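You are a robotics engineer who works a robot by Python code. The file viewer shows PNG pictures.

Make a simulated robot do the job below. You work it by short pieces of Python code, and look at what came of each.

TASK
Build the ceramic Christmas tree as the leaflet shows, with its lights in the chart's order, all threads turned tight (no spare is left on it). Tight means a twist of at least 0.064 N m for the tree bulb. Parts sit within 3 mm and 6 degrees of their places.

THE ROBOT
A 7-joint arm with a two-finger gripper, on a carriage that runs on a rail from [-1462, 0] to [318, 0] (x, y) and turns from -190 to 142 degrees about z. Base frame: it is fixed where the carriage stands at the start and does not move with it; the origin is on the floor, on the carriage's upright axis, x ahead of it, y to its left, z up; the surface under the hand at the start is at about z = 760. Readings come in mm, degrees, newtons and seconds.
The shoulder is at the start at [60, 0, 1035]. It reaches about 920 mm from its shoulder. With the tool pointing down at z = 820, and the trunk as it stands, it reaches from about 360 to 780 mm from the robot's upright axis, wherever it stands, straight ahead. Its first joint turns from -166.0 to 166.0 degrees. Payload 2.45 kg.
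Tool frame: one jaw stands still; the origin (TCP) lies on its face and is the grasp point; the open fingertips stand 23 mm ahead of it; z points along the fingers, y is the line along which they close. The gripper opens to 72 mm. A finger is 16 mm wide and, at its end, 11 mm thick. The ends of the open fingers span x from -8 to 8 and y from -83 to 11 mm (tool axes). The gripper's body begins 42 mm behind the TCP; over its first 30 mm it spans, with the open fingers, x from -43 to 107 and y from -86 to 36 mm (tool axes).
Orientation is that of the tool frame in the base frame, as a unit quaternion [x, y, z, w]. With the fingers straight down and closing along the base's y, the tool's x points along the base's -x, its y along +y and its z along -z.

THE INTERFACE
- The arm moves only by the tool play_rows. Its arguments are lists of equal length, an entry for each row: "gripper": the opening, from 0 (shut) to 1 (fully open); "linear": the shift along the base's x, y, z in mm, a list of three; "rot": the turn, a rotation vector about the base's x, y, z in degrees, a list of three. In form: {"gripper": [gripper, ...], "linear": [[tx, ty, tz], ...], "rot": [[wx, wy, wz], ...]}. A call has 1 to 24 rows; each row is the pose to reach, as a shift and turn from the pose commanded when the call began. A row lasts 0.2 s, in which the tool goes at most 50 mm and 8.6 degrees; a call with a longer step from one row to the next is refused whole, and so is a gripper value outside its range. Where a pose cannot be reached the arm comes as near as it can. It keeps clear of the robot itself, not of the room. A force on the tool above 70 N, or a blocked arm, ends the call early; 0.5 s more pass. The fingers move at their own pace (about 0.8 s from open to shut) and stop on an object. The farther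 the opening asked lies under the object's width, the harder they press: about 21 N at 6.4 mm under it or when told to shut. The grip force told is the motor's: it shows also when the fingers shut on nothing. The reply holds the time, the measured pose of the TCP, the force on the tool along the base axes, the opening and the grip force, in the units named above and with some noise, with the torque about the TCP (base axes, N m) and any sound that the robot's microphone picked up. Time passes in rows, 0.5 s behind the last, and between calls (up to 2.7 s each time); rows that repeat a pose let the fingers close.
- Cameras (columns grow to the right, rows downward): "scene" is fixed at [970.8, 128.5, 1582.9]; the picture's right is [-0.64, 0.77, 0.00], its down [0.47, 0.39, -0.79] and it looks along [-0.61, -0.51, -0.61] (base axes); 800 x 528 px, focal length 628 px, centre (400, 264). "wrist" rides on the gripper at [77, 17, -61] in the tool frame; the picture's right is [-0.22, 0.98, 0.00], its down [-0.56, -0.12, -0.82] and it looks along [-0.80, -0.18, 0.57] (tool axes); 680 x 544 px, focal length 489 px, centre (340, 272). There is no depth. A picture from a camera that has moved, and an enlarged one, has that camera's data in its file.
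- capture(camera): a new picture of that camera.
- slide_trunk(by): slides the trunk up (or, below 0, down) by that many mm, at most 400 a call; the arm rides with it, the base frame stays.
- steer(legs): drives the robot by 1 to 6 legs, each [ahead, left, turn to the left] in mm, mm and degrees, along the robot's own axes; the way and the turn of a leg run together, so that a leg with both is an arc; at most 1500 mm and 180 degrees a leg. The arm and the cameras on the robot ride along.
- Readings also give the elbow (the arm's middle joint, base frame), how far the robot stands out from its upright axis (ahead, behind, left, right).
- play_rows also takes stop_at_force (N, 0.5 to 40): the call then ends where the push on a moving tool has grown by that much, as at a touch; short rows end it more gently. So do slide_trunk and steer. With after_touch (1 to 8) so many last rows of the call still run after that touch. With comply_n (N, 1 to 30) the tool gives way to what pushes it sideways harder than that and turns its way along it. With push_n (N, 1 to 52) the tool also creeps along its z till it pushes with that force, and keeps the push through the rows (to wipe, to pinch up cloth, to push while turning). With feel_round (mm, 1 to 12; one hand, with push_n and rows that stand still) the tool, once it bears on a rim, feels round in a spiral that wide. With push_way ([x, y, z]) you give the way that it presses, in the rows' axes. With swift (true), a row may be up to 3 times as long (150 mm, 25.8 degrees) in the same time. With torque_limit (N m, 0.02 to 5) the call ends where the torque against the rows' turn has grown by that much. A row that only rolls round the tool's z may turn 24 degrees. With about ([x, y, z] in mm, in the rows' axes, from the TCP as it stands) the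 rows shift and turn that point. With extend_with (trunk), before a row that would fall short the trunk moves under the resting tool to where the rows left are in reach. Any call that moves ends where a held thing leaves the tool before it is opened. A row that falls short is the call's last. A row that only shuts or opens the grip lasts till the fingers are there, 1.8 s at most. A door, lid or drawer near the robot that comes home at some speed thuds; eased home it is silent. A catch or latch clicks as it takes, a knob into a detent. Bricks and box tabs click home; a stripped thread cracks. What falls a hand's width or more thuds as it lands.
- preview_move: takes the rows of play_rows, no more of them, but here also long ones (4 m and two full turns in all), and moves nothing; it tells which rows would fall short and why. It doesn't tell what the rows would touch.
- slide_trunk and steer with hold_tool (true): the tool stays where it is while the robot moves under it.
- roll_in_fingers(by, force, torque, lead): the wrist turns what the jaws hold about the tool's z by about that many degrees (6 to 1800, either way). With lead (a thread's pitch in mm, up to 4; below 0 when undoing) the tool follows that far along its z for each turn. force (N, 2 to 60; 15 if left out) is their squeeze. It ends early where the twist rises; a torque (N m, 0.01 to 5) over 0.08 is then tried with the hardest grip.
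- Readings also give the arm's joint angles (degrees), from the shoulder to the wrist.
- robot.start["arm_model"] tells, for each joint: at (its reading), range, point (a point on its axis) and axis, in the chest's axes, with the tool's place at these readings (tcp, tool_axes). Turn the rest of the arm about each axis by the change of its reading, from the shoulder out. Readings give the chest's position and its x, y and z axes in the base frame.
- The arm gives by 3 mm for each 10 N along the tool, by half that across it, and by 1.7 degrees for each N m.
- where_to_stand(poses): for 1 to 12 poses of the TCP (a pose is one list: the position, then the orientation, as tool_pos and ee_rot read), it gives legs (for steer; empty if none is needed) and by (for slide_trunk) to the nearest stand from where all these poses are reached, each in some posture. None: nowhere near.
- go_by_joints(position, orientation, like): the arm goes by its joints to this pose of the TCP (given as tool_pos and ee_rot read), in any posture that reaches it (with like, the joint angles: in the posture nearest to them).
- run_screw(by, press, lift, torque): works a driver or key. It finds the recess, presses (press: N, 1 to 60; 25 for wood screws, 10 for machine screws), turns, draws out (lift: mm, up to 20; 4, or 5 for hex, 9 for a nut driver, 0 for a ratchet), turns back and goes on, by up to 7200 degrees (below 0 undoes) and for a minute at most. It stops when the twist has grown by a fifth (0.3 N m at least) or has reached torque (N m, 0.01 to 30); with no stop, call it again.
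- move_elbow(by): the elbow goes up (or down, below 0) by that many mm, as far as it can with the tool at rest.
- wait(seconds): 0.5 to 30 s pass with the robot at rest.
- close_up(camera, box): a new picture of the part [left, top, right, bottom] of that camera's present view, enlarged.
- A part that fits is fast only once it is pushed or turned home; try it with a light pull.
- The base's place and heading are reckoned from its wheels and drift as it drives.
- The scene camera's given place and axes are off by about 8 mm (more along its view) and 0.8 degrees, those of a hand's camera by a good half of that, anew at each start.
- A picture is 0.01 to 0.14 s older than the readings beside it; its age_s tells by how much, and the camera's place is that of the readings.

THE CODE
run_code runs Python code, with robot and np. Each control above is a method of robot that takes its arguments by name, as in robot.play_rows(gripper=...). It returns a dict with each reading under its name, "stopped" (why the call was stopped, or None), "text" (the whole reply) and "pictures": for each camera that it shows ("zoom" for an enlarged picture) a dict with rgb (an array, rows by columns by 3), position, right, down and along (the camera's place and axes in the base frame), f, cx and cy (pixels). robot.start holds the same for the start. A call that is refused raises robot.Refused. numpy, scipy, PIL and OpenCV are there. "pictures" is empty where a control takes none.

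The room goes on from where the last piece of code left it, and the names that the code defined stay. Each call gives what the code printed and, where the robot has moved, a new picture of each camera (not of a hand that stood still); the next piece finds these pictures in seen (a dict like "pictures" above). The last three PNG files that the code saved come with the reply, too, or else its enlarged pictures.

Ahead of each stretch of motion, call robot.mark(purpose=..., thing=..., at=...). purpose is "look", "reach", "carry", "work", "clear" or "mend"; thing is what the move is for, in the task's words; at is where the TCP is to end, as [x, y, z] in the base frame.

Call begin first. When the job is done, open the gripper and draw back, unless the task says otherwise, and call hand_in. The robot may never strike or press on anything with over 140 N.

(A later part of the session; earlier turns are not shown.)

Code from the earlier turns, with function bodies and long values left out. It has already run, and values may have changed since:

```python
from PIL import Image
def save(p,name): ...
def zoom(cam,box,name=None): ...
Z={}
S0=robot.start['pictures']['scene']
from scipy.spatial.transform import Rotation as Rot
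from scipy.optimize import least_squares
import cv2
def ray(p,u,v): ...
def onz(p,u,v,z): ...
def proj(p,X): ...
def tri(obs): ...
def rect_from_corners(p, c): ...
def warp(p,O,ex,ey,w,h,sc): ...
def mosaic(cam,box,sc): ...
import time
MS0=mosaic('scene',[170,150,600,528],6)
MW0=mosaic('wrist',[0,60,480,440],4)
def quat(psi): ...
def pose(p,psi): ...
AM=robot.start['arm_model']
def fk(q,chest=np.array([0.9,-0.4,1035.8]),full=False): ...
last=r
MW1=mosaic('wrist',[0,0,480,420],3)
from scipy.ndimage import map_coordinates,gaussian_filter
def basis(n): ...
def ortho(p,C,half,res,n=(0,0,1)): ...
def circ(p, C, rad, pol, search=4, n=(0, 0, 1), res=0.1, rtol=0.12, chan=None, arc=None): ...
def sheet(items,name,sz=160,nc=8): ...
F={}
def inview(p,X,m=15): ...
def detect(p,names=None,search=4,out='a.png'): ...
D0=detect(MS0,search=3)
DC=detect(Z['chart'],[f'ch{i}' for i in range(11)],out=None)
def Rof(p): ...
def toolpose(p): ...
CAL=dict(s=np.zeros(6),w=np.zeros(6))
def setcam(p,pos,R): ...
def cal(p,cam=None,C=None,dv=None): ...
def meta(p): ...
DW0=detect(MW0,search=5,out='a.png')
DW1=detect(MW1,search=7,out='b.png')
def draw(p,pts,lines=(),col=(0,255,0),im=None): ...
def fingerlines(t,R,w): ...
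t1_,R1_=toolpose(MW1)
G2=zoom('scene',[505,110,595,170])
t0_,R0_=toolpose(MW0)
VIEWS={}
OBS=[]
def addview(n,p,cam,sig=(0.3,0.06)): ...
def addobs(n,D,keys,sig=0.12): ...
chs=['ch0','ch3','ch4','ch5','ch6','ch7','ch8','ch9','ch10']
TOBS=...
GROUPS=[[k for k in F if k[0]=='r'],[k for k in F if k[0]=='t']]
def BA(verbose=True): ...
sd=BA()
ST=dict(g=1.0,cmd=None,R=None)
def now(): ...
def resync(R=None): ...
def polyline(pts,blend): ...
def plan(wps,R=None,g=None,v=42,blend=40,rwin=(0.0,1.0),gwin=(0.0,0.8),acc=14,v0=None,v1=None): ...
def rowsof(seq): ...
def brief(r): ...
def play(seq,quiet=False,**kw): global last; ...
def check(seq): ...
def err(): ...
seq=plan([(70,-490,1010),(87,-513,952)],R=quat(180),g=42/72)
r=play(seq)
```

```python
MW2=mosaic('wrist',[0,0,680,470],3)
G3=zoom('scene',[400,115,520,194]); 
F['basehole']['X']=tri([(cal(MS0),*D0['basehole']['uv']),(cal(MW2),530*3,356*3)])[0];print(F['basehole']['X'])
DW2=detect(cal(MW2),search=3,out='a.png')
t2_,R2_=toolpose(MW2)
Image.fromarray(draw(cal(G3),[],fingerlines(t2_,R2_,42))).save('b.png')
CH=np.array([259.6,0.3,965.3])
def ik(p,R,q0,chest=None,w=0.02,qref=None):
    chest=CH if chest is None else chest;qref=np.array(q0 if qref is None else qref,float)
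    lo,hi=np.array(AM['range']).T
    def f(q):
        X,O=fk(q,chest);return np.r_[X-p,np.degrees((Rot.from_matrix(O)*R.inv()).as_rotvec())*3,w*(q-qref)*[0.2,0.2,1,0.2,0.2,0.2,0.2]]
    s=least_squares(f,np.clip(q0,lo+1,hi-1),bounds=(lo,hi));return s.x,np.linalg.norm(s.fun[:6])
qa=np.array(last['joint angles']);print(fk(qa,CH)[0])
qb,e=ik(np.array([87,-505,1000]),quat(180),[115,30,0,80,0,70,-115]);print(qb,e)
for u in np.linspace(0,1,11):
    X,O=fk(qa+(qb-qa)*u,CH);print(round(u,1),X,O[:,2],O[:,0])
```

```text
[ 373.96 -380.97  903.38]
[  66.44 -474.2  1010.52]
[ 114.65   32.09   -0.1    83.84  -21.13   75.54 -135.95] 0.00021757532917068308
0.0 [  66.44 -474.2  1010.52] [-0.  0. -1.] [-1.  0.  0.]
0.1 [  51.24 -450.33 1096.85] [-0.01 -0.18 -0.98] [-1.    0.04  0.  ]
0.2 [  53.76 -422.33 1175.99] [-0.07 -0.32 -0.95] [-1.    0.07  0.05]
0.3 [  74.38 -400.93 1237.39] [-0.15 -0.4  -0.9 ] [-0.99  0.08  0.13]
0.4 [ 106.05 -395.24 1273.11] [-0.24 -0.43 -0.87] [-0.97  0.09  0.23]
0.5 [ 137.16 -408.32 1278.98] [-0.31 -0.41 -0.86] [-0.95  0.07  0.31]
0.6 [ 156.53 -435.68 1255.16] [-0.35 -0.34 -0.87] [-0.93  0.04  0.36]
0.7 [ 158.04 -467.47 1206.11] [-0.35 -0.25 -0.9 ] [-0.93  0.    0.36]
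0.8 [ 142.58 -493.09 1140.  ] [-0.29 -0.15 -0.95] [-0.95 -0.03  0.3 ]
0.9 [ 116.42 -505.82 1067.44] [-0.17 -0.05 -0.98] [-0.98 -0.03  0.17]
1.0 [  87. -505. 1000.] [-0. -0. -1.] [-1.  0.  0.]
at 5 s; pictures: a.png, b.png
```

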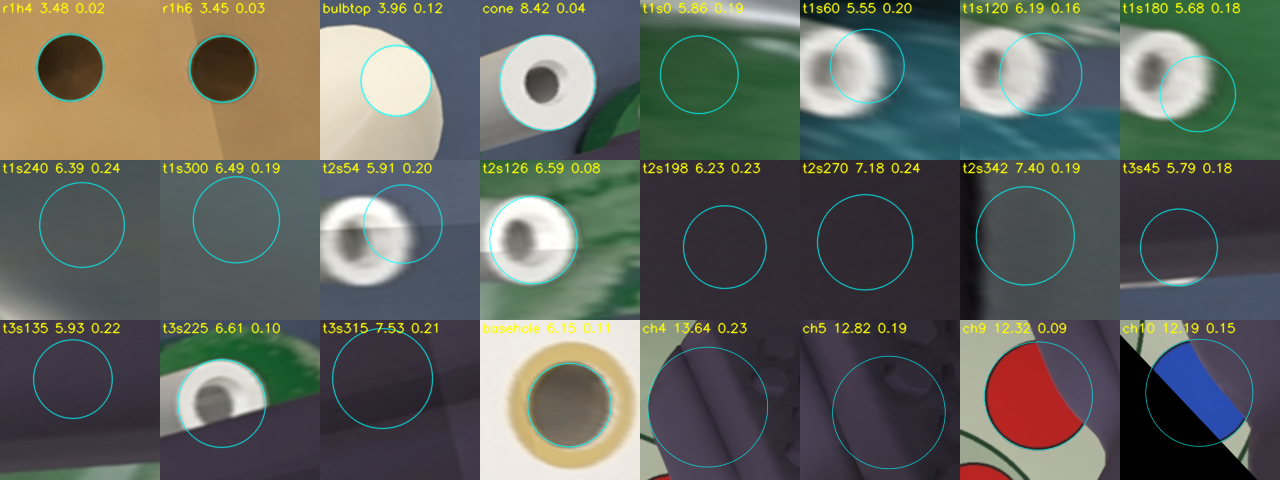

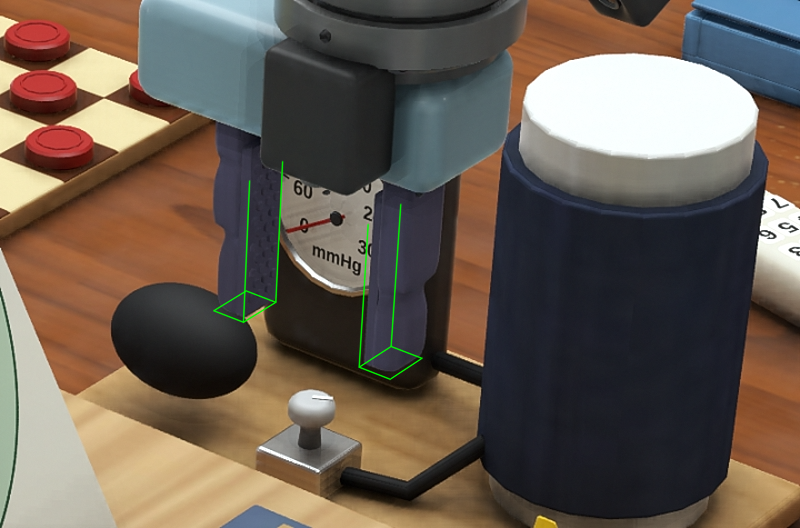

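```python
qb,e=ik(np.array([87,-513,960]),quat(180),qb);print(qb,e)
qm=(qa+qb)/2;qm[3]=100
def fw(x):
    q=np.r_[qm[:4],x];O=fk(q,CH)[1];return (Rot.from_matrix(O)*quat(180).inv()).as_rotvec()
qm[4:]=least_squares(fw,qm[4:]).x;print(qm)
for A,B in((qa,qm),(qm,qb)):
    for u in np.linspace(0,1,6):
        X,O,pts=fk(A+(B-A)*u,CH,True);print(round(u,1),X,O[:,2],'elbow',pts[3])
```

```text
[ 114.32   35.25   -0.09   85.55  -19.1    69.55 -133.57] 7.511185687565347e-05
[  37.41    1.28  -72.64  100.    -27.54   95.35 -139.05]
0.0 [  66.44 -474.2  1010.52] [-0.  0. -1.] elbow [ 143.95 -172.83 1289.88]
0.2 [  69.9  -434.11 1081.98] [ 0.05 -0.1  -0.99] elbow [ 149.19 -107.8  1319.49]
0.4 [  90.35 -395.1  1140.67] [ 0.06 -0.16 -0.99] elbow [ 177.77  -56.24 1343.28]
0.6 [ 124.91 -365.22 1177.18] [ 0.03 -0.16 -0.99] elbow [ 221.82  -26.02 1360.17]
0.8 [ 165.29 -349.5  1186.45] [ 0.01 -0.11 -0.99] elbow [ 270.87  -21.19 1369.46]
1.0 [ 201.55 -346.96 1168.49] [ 0. -0. -1.] elbow [ 313.7   -41.13 1370.8 ]
0.0 [ 201.55 -346.96 1168.49] [ 0. -0. -1.] elbow [ 313.7   -41.13 1370.8 ]
0.2 [ 201.24 -385.88 1157.69] [-0.12 -0.01 -0.99] elbow [ 340.31  -80.66 1364.29]
0.4 [ 188.75 -428.64 1125.11] [-0.18  0.01 -0.98] elbow [ 343.8  -131.03 1350.46]
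0.6 [ 163.17 -467.24 1075.32] [-0.18  0.03 -0.98] elbow [ 321.44 -181.52 1330.15]
0.8 [ 127.83 -495.83 1016.69] [-0.11  0.04 -0.99] elbow [ 275.01 -221.4  1304.47]
1.0 [  87. -513.  960.] [ 0.  0. -1.] elbow [ 210.24 -241.61 1274.65]
at 5 s; pictures: none, as the robot has not moved
```

```python
R2=last
robot.mark(purpose='mend',thing='tree bulb',at=[87,-513,960])
Xm,Om=fk(qm,CH)
r=robot.go_by_joints(position=Xm.tolist(),orientation=quat(180).as_quat().tolist(),like=qm.tolist());brief(r)
if abs(r['joint angles'][0]-qm[0])<40:
    r=robot.go_by_joints(position=[87,-513,960],orientation=quat(180).as_quat().tolist(),like=qb.tolist());brief(r)
last=r;print(r['chest position']);print(resync()[0])
```

```text
time_s: 9.8 | tool_pos: [201.3, -348.2, 1168.1] | wrist_force: [-0.1, -0.1, -0.1] | moment: [-0.01, 0.02, -0.03] | width: 41.8 | grasp_force: 0.1 | joint angles: [33.7, 1.1, -76.2, 100.0, -27.6, 95.2, -138.6]
time_s: 14.2 | tool_pos: [87.1, -512.5, 960.5] | wrist_force: [0.7, 0.7, 0.2] | moment: [0.01, 0.02, 0.02] | width: 41.8 | grasp_force: 0.1 | joint angles: [114.3, 35.1, -0.3, 85.7, -19.0, 69.3, -133.7]
[259.5, 1.2, 965.0]
[  86.21 -510.35  958.74]
at 14 s; pictures: scene, wrist
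```

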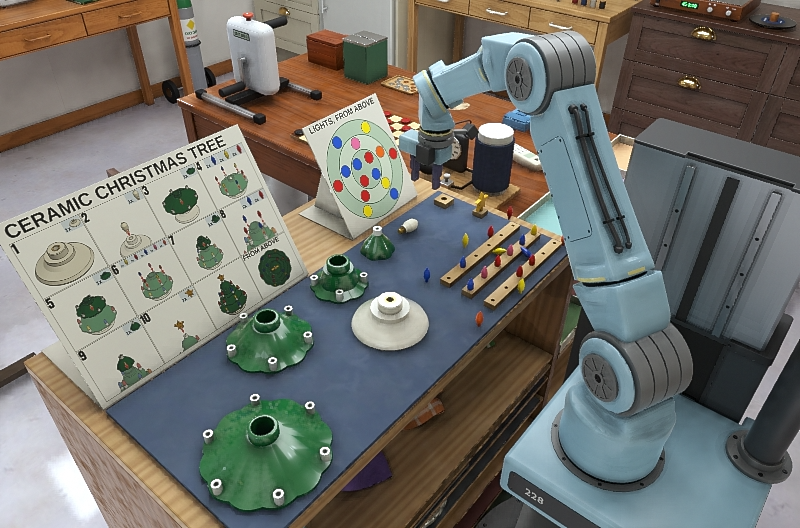

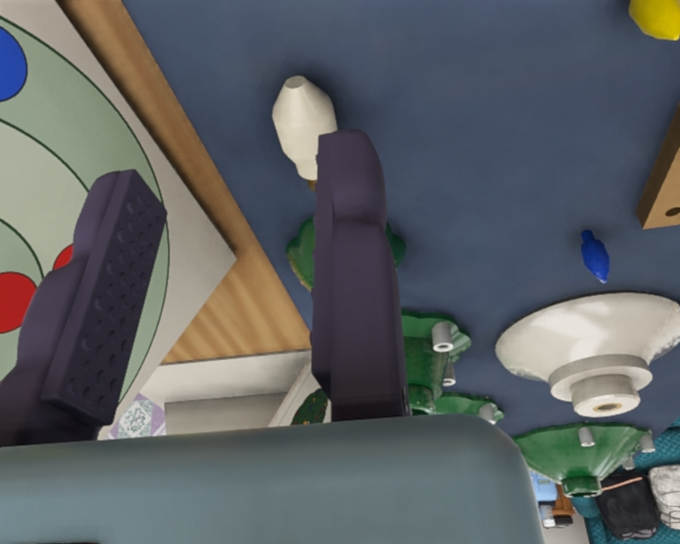

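```python
R3=last
MS3=mosaic('scene',[350,140,600,345],6); MW3=mosaic('wrist',[100,0,680,470],3)
a=MS0['rgb'][0:(345-150)*6,(350-170)*6:(600-170)*6]; b=MS3['rgb'][60:]
Image.fromarray(MS3['rgb']).save('a.png')
d=np.abs(cv2.GaussianBlur(a,(0,0),2).astype(int)-cv2.GaussianBlur(b,(0,0),2).astype(int)).max(2)
Image.fromarray(np.clip(d*3,0,255).astype(np.uint8)).resize((750,585)).save('b.png')
zoom('wrist',[230,60,380,200],'c.png');
```

```text
at 14 s; pictures: a.png, b.png, c.png
```

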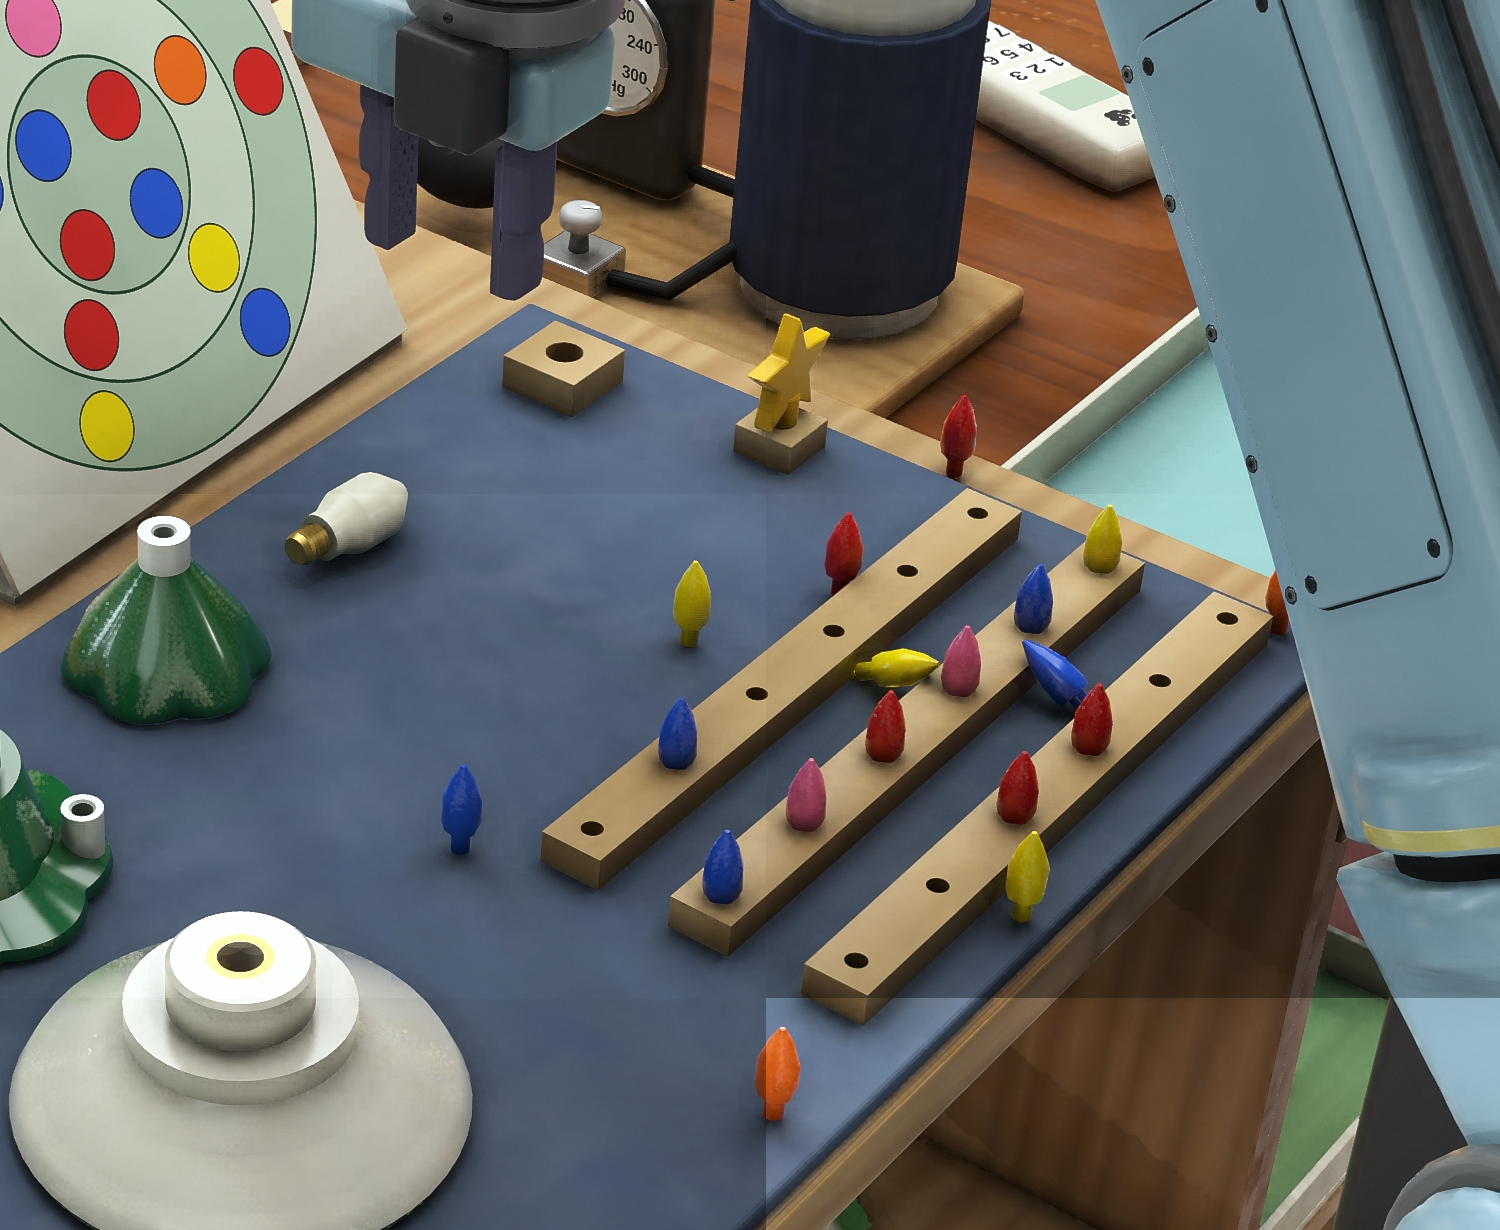

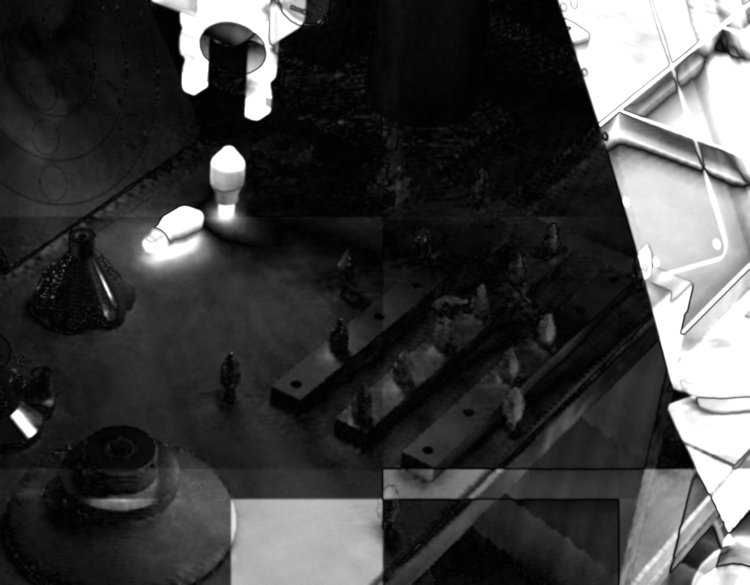

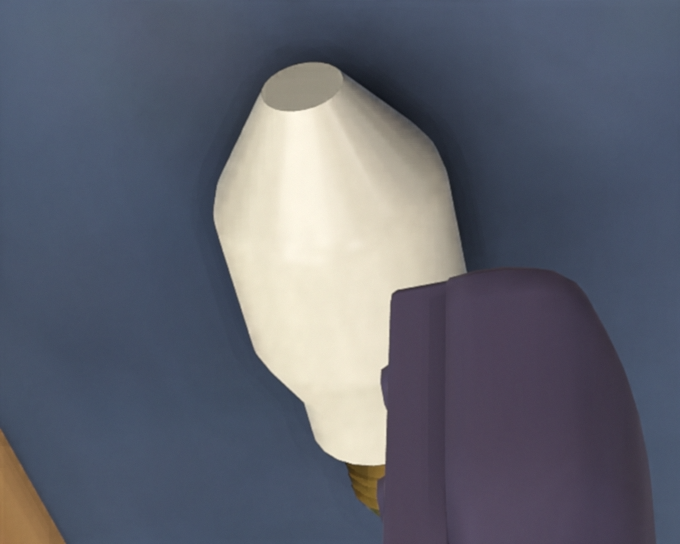

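```python
DW2=detect(cal(MW2),['r1h4','r1h6','bulbtop','cone','t1s60','t1s120','t1s180','t2s54','t2s126','basehole'],search=7,out='a.png')
DW3=detect(cal(MW3),['r1h6','t1s60','t1s120','t1s180','t2s54','t2s126','t3s135','t3s45','basehole'],search=9,out='b.png')
t3_,R3_=toolpose(MW3)
Image.fromarray(draw(cal(MS3),[],fingerlines(t3_,R3_,42))[100:400,300:650]).resize((1050,900),Image.BICUBIC).save('c.png')
print(fk(R3['joint angles'],CH)[0],R3['tool_pos'],t3_,Rot.from_matrix(R3_).as_quat().round(4).tolist(),R3['ee_rot'])
```

```text
[  85.72 -512.21  960.72] [87.1, -512.5, 960.5] [  86.21 -510.35  958.74] [-0.002, 1.0, -0.0015, -0.0014] [-0.001, 1.0, -0.001, -0.001]
at 14 s; pictures: a.png, b.png, c.png
```

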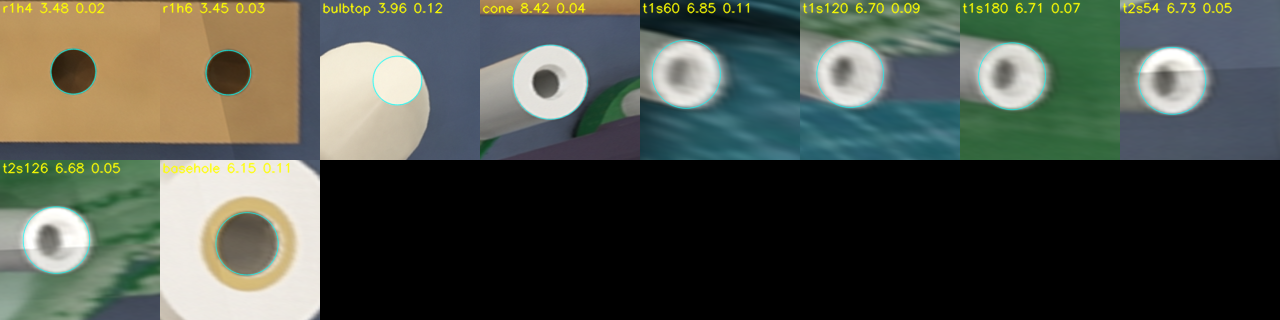

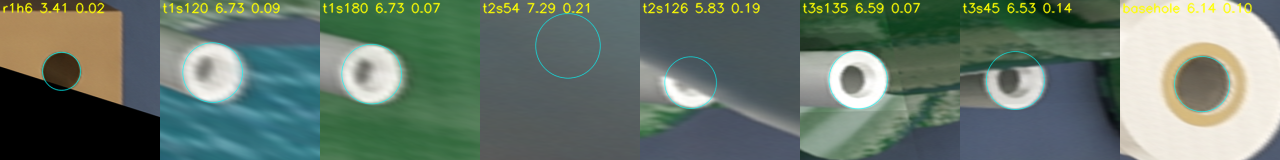

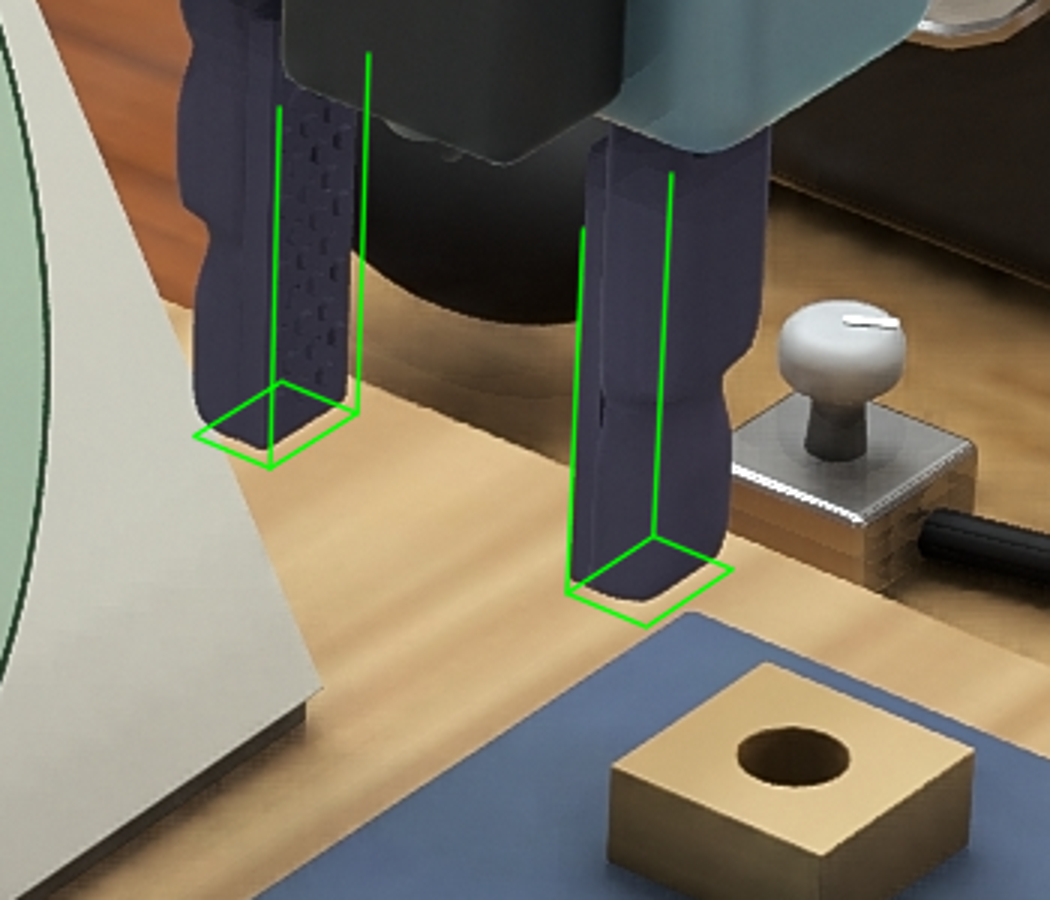

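```python
for n in VIEWS:
    if n=='W1':VIEWS[n]['sig']=(0.9,0.12)
addview('W2',MW2,'wrist',(0.9,0.12));addview('W3',MW3,'wrist',(0.9,0.12));addview('G3',G3,'scene');addview('S3',MS3,'scene')
addobs('W2',DW2,['r1h4','r1h6','bulbtop','cone','t1s60','t1s120','t1s180','t2s54','t2s126'],0.12);addobs('W2',DW2,['basehole'],0.25)
addobs('W3',DW3,['r1h6','t1s120','t1s180','t3s135'],0.15);addobs('W3',DW3,['basehole'],0.25)
TOBS+=[('S3','W3',(-8,0.25,23),(490,293.3),0.4),('S3','W3',(-8,-42.1,23),(387.7,250.3),0.4),('S3','W3',(8,-42.1,23),(415.3,233),0.4)]
TOBS+=[('G3','W2',(-8,0.25,23),(365,366),0.6),('G3','W2',(-8,-42.1,23),(245,321),0.6),('G3','W2',(8,-42.1,23),(277,298),0.6)]
sd=BA()
for k in ['r1h1','r3h1','r3h6','blk','bulbtop','cone','basehole','t1s0','t1s180','t2s270','t3s45']: print(k,F[k]['X'],sd[k])
def sideview(p,C,half,hz,res=0.1,grid=5):
    # vertical plane through C facing the camera; silhouettes of upright round things to scale
    d=np.array(C)-p['position'];e=np.cross(d,[0,0,1]);e/=np.linalg.norm(e)
    a,z=np.meshgrid(np.arange(-half,half,res),np.arange(hz[1],hz[0],-res))
    X=np.array([C[0],C[1],0])+a[...,None]*e+z[...,None]*np.array([0,0,1.]);q=proj(p,X).astype(np.float32)
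    im=cv2.remap(p['rgb'],q[...,0]-.5,q[...,1]-.5,cv2.INTER_CUBIC)
    for zz in range(int(np.ceil(hz[0]/grid))*grid,int(hz[1]),grid):
        y=int((hz[1]-zz)/res);cv2.line(im,(0,y),(12,y),(255,255,0),1);cv2.putText(im,str(zz),(14,y+4),0,0.4,(255,255,0),1);cv2.line(im,(int(half/res)-3,y),(int(half/res)+3,y),(255,0,0),1)
    for aa in range(-int(half//grid)*grid,int(half),grid):
        x=int((aa+half)/res);cv2.line(im,(x,0),(x,10),(255,255,0),1)
    return im
s0=cal(MS0)
Image.fromarray(np.hstack([sideview(s0,F['bulbtop']['X'],22,(835,915)),sideview(cal(MW0,dv=VIEWS['W0']['dv']),F['bulbtop']['X'],22,(835,915))])).save('a.png')
Image.fromarray(sideview(s0,F['basehole']['X'],75,(775,930),0.15)).save('b.png')
```

```text
cost 16.653119106433117 226
scene [-0.08 -0.71 -0.27  0.17  0.42 -0.27] [3.27 3.17 2.06 0.05 0.06 0.17]
wrist [-2.75  2.75  0.69 -0.35 -0.21 -0.16] [0.37 0.39 0.39 0.08 0.08 0.17]
S0 rms px 0.016 
SC rms px 0.051 
W0 rms px 0.045 [ 1.18  0.56 -1.26 -0.05  0.09  0.05]
W1 rms px 0.031 [-0.08 -0.44 -1.26  0.06 -0.02  0.04]
W2 rms px 0.017 [-0.51  0.59  0.29 -0.02 -0.06 -0.07]
W3 rms px 0.018 [ 0.45 -0.18  1.11 -0.03  0.06  0.03]
tool pts [[-0.23, -0.21], [0.02, -0.18], [0.6, 0.53], [-0.58, -0.33], [-0.06, 0.21], [0.23, 0.23], [-0.56, 0.01], [0.19, 0.34], [0.71, -0.04], [-0.7, -0.66], [0.21, -0.78], [0.32, 0.13]]
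r1h1 [  -1.75 -370.07  860.22] [0.67 0.66 0.76]
r3h1 [  -1.85 -274.65  860.22] [0.81 0.8  0.76]
r3h6 [ 221.77 -274.33  860.22] [0.92 0.9  0.76]
blk [   8.32 -538.01  862.1 ] [0.68 0.66 0.79]
bulbtop [  86.92 -527.97  901.07] [0.63 0.62 0.73]
cone [ 230.97 -534.67  902.  ] [0.82 0.79 0.72]
basehole [ 374.88 -380.46  904.03] [1.13 1.1  0.72]
t1s0 [ 761.3  -343.11  871.19] [2.13 2.14 0.78]
t1s180 [ 596.42 -343.34  871.19] [1.7  1.68 0.77]
t2s270 [ 535.06 -565.8   871.18] [1.54 1.53 0.78]
t3s45 [ 387.75 -485.95  871.19] [1.13 1.12 0.77]
at 14 s; pictures: a.png, b.png
```

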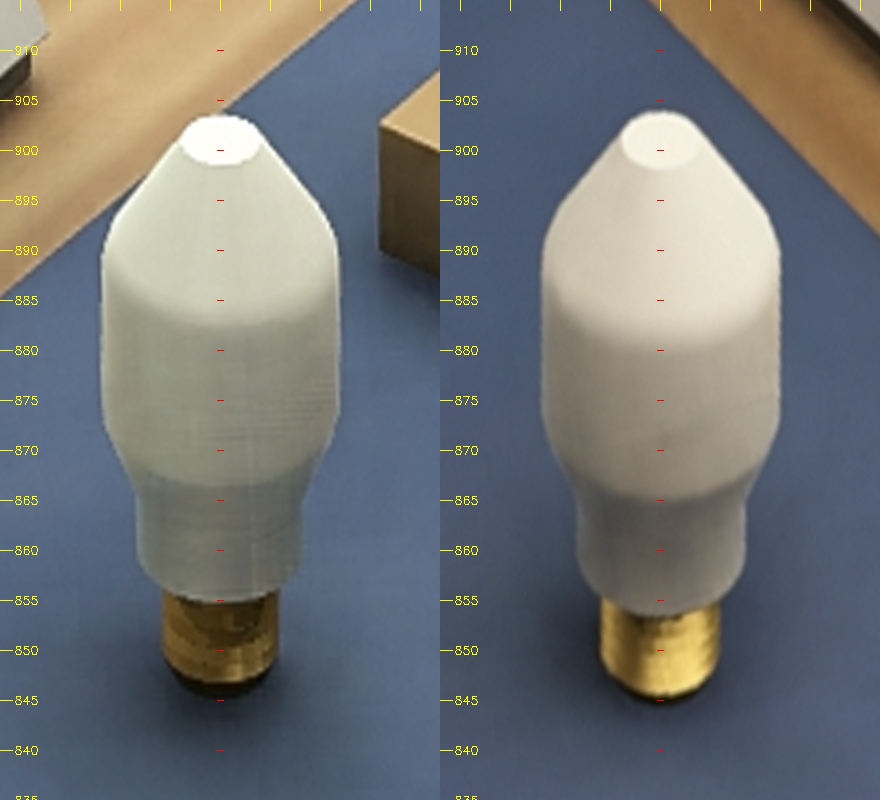

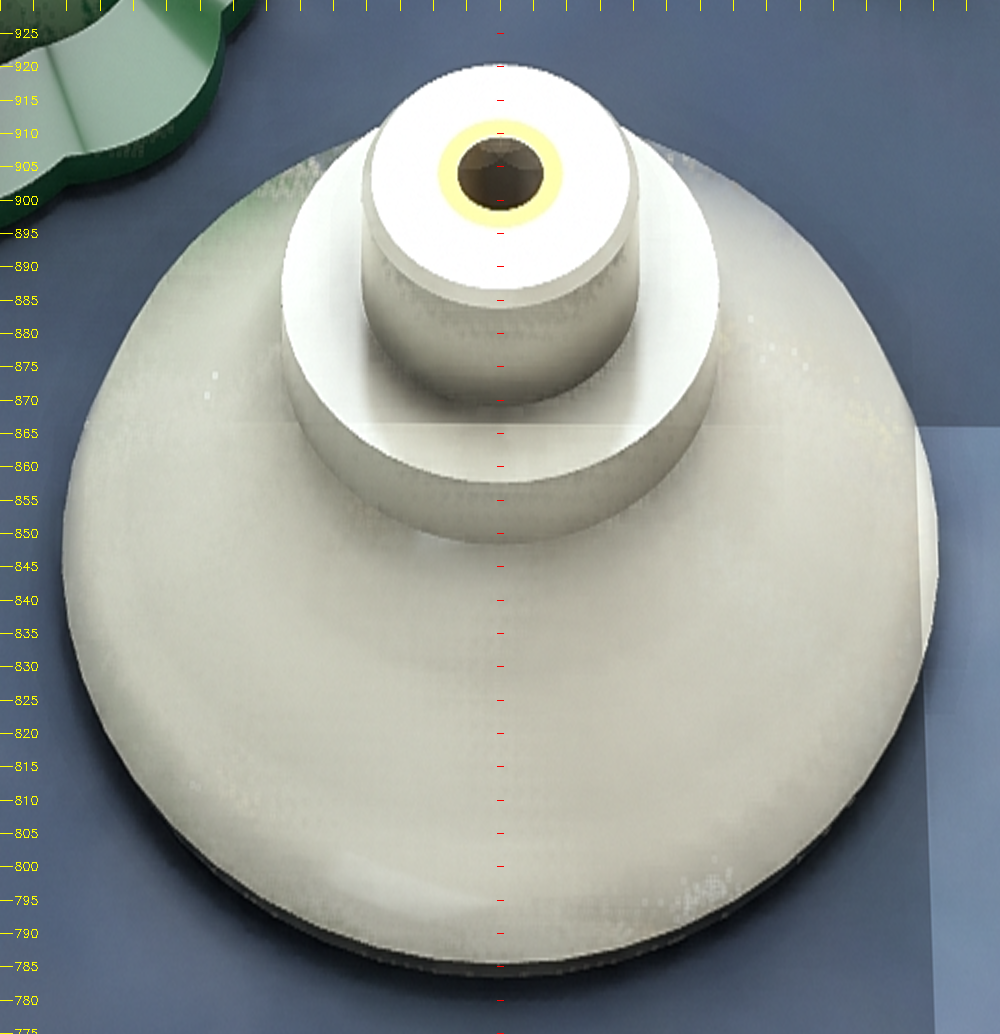

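```python
ZM=848.2
BULB=[(0,4.3),(2.3,5.9),(12,5.9),(12,8.4),(20,8.4),(26.3,11.9),(41.8,11.9),(53,4.0)]  # (height from screw end, radius)
def drawrev(p,B,ax,prof,col=(0,255,0),im=None):
    im=p['rgb'].copy() if im is None else im;ax=np.array(ax,float);ax/=np.linalg.norm(ax);e1,e2=basis(ax);th=np.linspace(0,2*np.pi,49)
    for h,r_ in prof:
        q=proj(p,np.array(B)+ax*h+r_*(np.cos(th)[:,None]*e1+np.sin(th)[:,None]*e2))-.5
        cv2.polylines(im,[(q*16).astype(np.int32)],False,col,1,cv2.LINE_AA,4)
    return im
def zoomat(cam,X,half_mm=None,sc=6,dv=None):
    base=cal(S0) if cam=='scene' else cal(now()[2],'wrist')
    u,v=proj(base,X);Wd,Ht=(800,528) if cam=='scene' else (680,544)
    if half_mm: sc=min(sc,Ht/2/(half_mm*base['f']/((np.array(X)-base['position'])@base['along'])))
    sc=max(sc,1.01);w,h=Wd/sc,Ht/sc;x0=float(np.clip(u-w/2,0,Wd-w));y0=float(np.clip(v-h/2,0,Ht-h))
    return cal(zoom(cam,[x0,y0,x0+w,y0+h]),cam,dv=dv)
def crop(p,X,half,up=1):
    u,v=proj(p,X);x0=int(max(u-half,0));y0=int(max(v-half,0));q=dict(p)
    im=p['rgb'][y0:y0+2*half,x0:x0+2*half];im=cv2.copyMakeBorder(im,0,2*half-im.shape[0],0,2*half-im.shape[1],cv2.BORDER_CONSTANT)
    q.update(rgb=cv2.resize(im,None,fx=up,fy=up,interpolation=cv2.INTER_CUBIC),f=p['f']*up,cx=(p['cx']-x0)*up,cy=(p['cy']-y0)*up);return q
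s3=cal(MS3);w3=cal(MW3,dv=VIEWS['W3']['dv'])
tip=onz(w3,(230+302/4.0-100-10)*3,(60+87/3.886)*3,ZM+11.9)
pw=zoomat('wrist',(140,-525,860),35,dv=VIEWS['W3']['dv']);save(pw,'a.png')
ps=crop(s3,(150,-525,860),110,3);save(ps,'b.png')
```

```text
at 14 s; pictures: a.png, b.png
```

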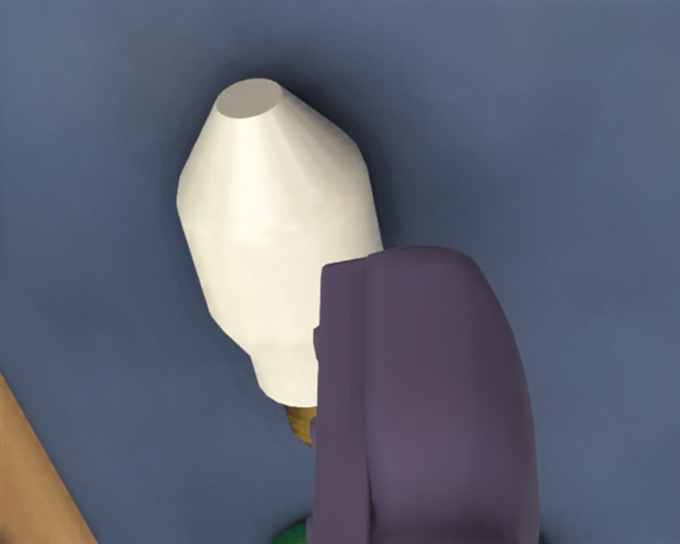

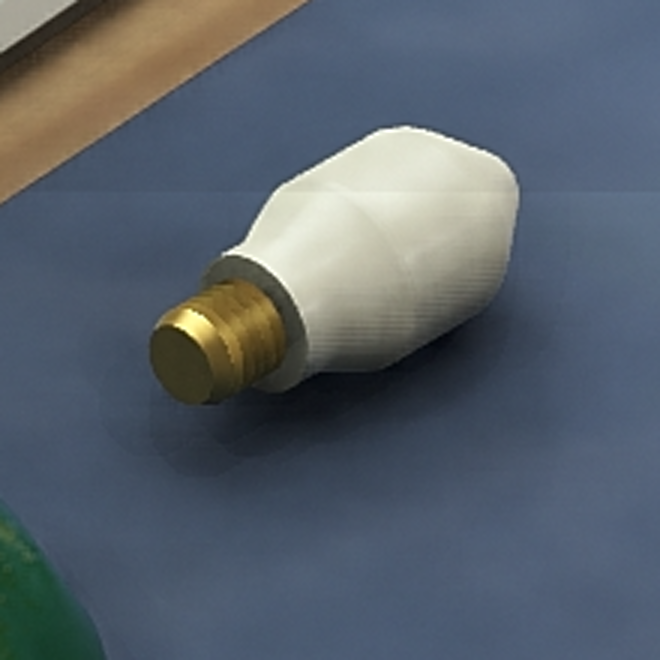

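```python
tip=onz(pw,248.5,98.5,ZM+11.9);end=onz(ps,182,363,ZM+11.9);print(tip,end,np.linalg.norm(tip-end),np.degrees(np.arctan2(*(end-tip)[1::-1])))
ax=(tip-end)/np.linalg.norm(tip-end)
Image.fromarray(np.hstack([drawrev(pw,end,ax,BULB),drawrev(ps,end,ax,BULB)[58:602]])).save('a.png')
```

```text
[ 114.38 -529.8   860.1 ] [ 165.84 -533.73  860.1 ] 51.61114077430302 -4.3686889248030845
at 14 s; pictures: a.png
```

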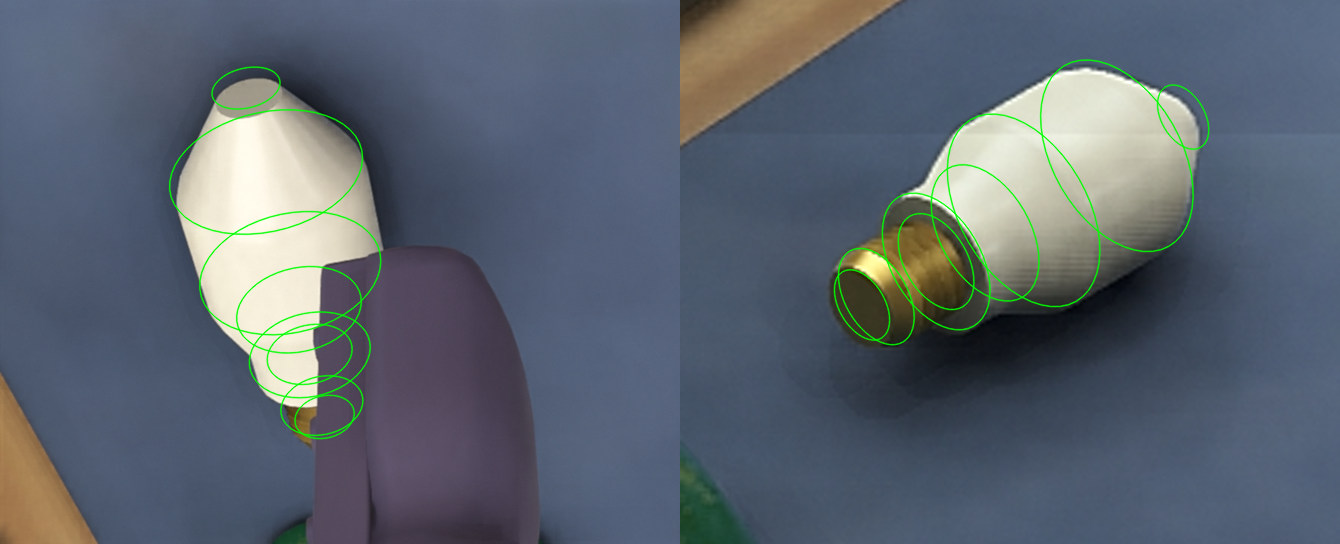

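```python
def sdf2(prof):
    pl=np.array([(prof[0][0],0)]+list(prof)+[(prof[-1][0],0)],float) # (h,r)
    A=pl[:-1];Bv=pl[1:]-pl[:-1];LL=(Bv**2).sum(1)+1e-12
    def f(h,r):
        dh=h[...,None]-A[:,0];dr=r[...,None]-A[:,1];t=np.clip((dh*Bv[:,0]+dr*Bv[:,1])/LL,0,1)
        d=np.sqrt(((dh-t*Bv[:,0])**2+(dr-t*Bv[:,1])**2).min(-1))
        ins=(h>pl[0,0])&(h<pl[-1,0])&(r<np.interp(h,pl[1:-1,0]+np.arange(len(pl)-2)*1e-6,pl[1:-1,1]))
        return np.where(ins,-d,d)
    return f
def raymin(o,D,B,ax,prof,t0=None,span=None,n=60):
    f=sdf2(prof);Lh=prof[-1][0]-prof[0][0];rm=max(q[1] for q in prof)
    if t0 is None: t0=((B+ax*(prof[0][0]+Lh/2)-o)*D).sum(1);span=np.hypot(Lh/2,rm)+1
    for k in range(3):
        T=t0[:,None]+np.linspace(-span,span,n if k==0 else 11);X=o[:,None,:]+D[:,None,:]*T[...,None]-B;h=X@ax;r_=np.sqrt(np.maximum((X**2).sum(-1)-h*h,0))
        s=f(h,r_);i=s.argmin(1);t0=T[np.arange(len(T)),i];span=2*span/((n if k==0 else 11)-1)
    return s.min(1),t0
def silh(p,B,ax,prof,step):
    e1,e2=basis(ax);th=np.linspace(0,2*np.pi,64,endpoint=False);c=np.cos(th)[:,None]*e1+np.sin(th)[:,None]*e2
    rings=[proj(p,B+ax*h+max(r_,.01)*c) for h,r_ in prof];al=np.vstack(rings);lo=al.min(0)-5;ss=max(1,500/np.ptp(al,axis=0).max())
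    m=np.zeros((np.ceil((al.max(0)+5-lo)*ss)[::-1]).astype(int),np.uint8)
    for a,b in zip(rings[:-1],rings[1:]): cv2.fillConvexPoly(m,cv2.convexHull((((np.vstack([a,b])-lo)*ss-.5)*16).astype(np.int32)),255,8,4)
    cn=max(cv2.findContours(m,cv2.RETR_EXTERNAL,cv2.CHAIN_APPROX_NONE)[0],key=len)[:,0].astype(float)
    cn=gaussian_filter(cn,(3,0),mode='wrap');tg=np.roll(cn,-3,0)-np.roll(cn,3,0);tg/=np.linalg.norm(tg,axis=1)[:,None]
    i=np.arange(0,len(cn),max(1,len(cn)//step));return (cn[i]+.5)/ss+lo,np.stack([-tg[i,1],tg[i,0]],1)
def rays(p,uv):
    D=p['along']+p['right']*((uv[:,0]-p['cx'])/p['f'])[:,None]+p['down']*((uv[:,1]-p['cy'])/p['f'])[:,None]
    return np.tile(np.array(p['position'],float),(len(uv),1)),D/np.linalg.norm(D,axis=1)[:,None]
def handboxes(t,R,w,m=0.6):
    return [(t,R,np.array(lo)-m,np.array(hi)+m) for lo,hi in [((-8,0,-45),(8,13,23)),((-8,-w-13,-45),(8,-w,23)),((-43,-86,-75),(45,36,-42))]]
def hidden(o,D,T,boxes):
    hid=np.zeros(len(o),bool)
    for t,R,lo,hi in boxes:
        oo=(o-t)@R;dd=D@R;a=(lo-oo)/dd;b=(hi-oo)/dd;tn=np.minimum(a,b).max(1);tf=np.maximum(a,b).min(1);hid|=(tn<tf)&(tn<T)&(tf>0)&(tn>0)
    return hid
def edges(p,B,ax,prof,smm,boxes,hr,npt=140):
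    uv,nn=silh(p,B,ax,prof,npt);o,D=rays(p,uv);_,T=raymin(o,D,B,ax,prof);h=(o+D*T[:,None]-B)@ax
    k=p['f']/((B-p['position'])@p['along']);Hh,Ww=p['rgb'].shape[:2];mg=smm*k+4
    ok=~hidden(o,D,T,boxes)&(h>=hr[0])&(h<=hr[1])&(uv[:,0]>mg)&(uv[:,1]>mg)&(uv[:,0]<Ww-mg)&(uv[:,1]<Hh-mg)
    uv,nn=uv[ok],nn[ok]
    if not len(uv):return uv,np.zeros(0)
    s=np.linspace(-smm*k-2,smm*k+2,81);ds=s[1]-s[0];tg=np.stack([nn[:,1],-nn[:,0]],1);pr=0
    for off in(-0.15*k,0,0.15*k):
        q=(uv[:,None]+nn[:,None]*s[None,:,None]+tg[:,None]*off-.5).astype(np.float32);pr=pr+cv2.remap(p['rgb'],q[...,0],q[...,1],cv2.INTER_LINEAR).astype(float)/3
    g=np.linalg.norm(np.gradient(gaussian_filter(np.sqrt(pr+4),(0,max(0.8,0.06*k)/ds,0),mode='nearest'),axis=1),axis=2)/ds
    i=(g*np.exp(-0.5*(s/(smm*k+1))**2)).argmax(1);gm=g[np.arange(len(g)),i]
    return uv+nn*s[i][:,None],np.minimum(gm/(np.median(gm)+1e-9),1)*((i>2)&(i<78))
def fitrev(views,B,ax,prof,boxes=(),hr=(-9,999),search=(2.0,1.0,0.5),mode='pose',prior=(3,10),pf=None,px=None,out=None):
    # views: list of calibrated pictures; mode 'pose' (5 dof), 'pos' (3), 'xy' (2)
    B0=np.array(B,float);ax0=np.array(ax,float)/np.linalg.norm(ax);e1,e2=basis(ax0);hm=(prof[0][0]+prof[-1][0])/2
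    nd={'pose':5,'pos':3,'xy':2}[mode];x=np.zeros(nd) if pf is None else np.r_[np.zeros(nd),px]
    def un(x):
        y=np.r_[x[:nd],np.zeros(5-nd)];a=ax0+e1*np.radians(y[3])+e2*np.radians(y[4]);a/=np.linalg.norm(a)
        return B0+ax0*hm+y[:3]-a*hm,a,(prof if pf is None else pf(x[nd:]))
    for smm in search:
        B,a,pr=un(x);E=[edges(p,B,a,pr,smm,boxes,hr) for p in views]
        OD=[rays(p,e[0]) for p,e in zip(views,E)];o=np.vstack([q[0] for q in OD]);D=np.vstack([q[1] for q in OD]);w=np.concatenate([e[1] for e in E])
        def res(x):
            B,a,pr=un(x);return np.r_[w*raymin(o,D,B,a,pr,n=30)[0],0.1*x[:nd]/np.r_[[prior[0]]*3,[prior[1]]*2][:nd],0.02*(x[nd:]-px) if pf else []]
        f=least_squares(res,x,loss='cauchy',f_scale=max(0.08,smm*0.15),diff_step=None,x_scale=1.0,jac=lambda x:np.stack([(res(x+d*0.03)-res(x-d*0.03))/0.06 for d in np.eye(len(x))],1),max_nfev=15);x=f.x
    B,a,pr=un(x);med=float(np.median(abs(f.fun[:len(w)][w>0.3])))
    if out:
        ims=[]
        for p,e in zip(views,E):
            C=B+a*hm;k=p['f']/((C-p['position'])@p['along']);half=int(k*(max((pr[-1][0]-pr[0][0])*0.6,max(q[1] for q in pr)*1.2)+3));q=crop(p,C,half,240/half);im=q['rgb']
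            cv2.polylines(im,[((silh(q,B,a,pr,300)[0]-.5)*16).astype(np.int32)],True,(0,255,0),1,cv2.LINE_AA,4)
            for u,ww in zip(e[0],e[1]):
                if ww>0.3: cv2.circle(im,tuple((((u-[p['cx'],p['cy']])*240/half+[q['cx'],q['cy']]-.5)*16).astype(int).tolist()),20,(255,0,255),-1,8,4)
            ims.append(im[:480,:480])
        Image.fromarray(np.hstack(ims)).save(out)
    return dict(B=B,ax=a,prof=pr,med=med,n=[int((e[1]>0.3).sum()) for e in E],x=x)
w0c=cal(MW0,dv=VIEWS['W0']['dv']);w1c=cal(MW1,dv=VIEWS['W1']['dv']);w2c=cal(MW2,dv=VIEWS['W2']['dv']);s0=cal(MS0)
pfb=lambda v:[(0,4.6),(1.3,v[0]),(v[1],v[0]),(v[1],v[2]),(v[3],v[2]),(v[4],v[5]),(v[6],v[5]),(v[7],v[8])]
t0=time.time()
f=fitrev([s0,w0c,w2c],[*F['bulbtop']['X'][:2],849],[0,0,1],pfb([5.9,11,8.4,18,25.5,11.9,41,52,4]),mode='pos',pf=pfb,px=np.array([5.9,11,8.4,18,25.5,11.9,41,52,4]),search=(1.2,0.6),out='a.png');print(f,time.time()-t0)
BULB=f['prof']
fb=fitrev([pw,s3],end,ax,BULB,boxes=handboxes(t3_+VIEWS['W3']['dv'][:3],R3_,42),out='b.png');print(fb)
```

```text
{'B': array([  86.88, -527.96,  849.27]), 'ax': array([0., 0., 1.]), 'prof': [(0, 4.6), (1.3, np.float64(5.875450850897894)), (np.float64(10.913196011571731), np.float64(5.875450850897894)), (np.float64(10.913196011571731), np.float64(8.491053742974175)), (np.float64(16.760417709899485), np.float64(8.491053742974175)), (np.float64(25.122776329521304), np.float64(11.918071174527638)), (np.float64(40.63538922374761), np.float64(11.918071174527638)), (np.float64(51.6836134071464), np.float64(4.193940784231895))], 'med': 0.041304436086261165, 'n': [127, 137, 127], 'x': array([-0.04,  0.01,  0.27,  5.88, 10.91,  8.49, 16.76, 25.12, 11.92, 40.64, 51.68,  4.19])} 5.755098104476929
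{'B': array([ 166.37, -532.77,  860.93]), 'ax': array([-1.  ,  0.06, -0.03]), 'prof': [(0, 4.6), (1.3, np.float64(5.875450850897894)), (np.float64(10.913196011571731), np.float64(5.875450850897894)), (np.float64(10.913196011571731), np.float64(8.491053742974175)), (np.float64(16.760417709899485), np.float64(8.491053742974175)), (np.float64(25.122776329521304), np.float64(11.918071174527638)), (np.float64(40.63538922374761), np.float64(11.918071174527638)), (np.float64(51.6836134071464), np.float64(4.193940784231895))], 'med': 0.032267039425655494, 'n': [100, 150], 'x': array([ 0.51,  0.45,  0.18, -1.13,  1.44])}
at 14 s; pictures: a.png, b.png
```

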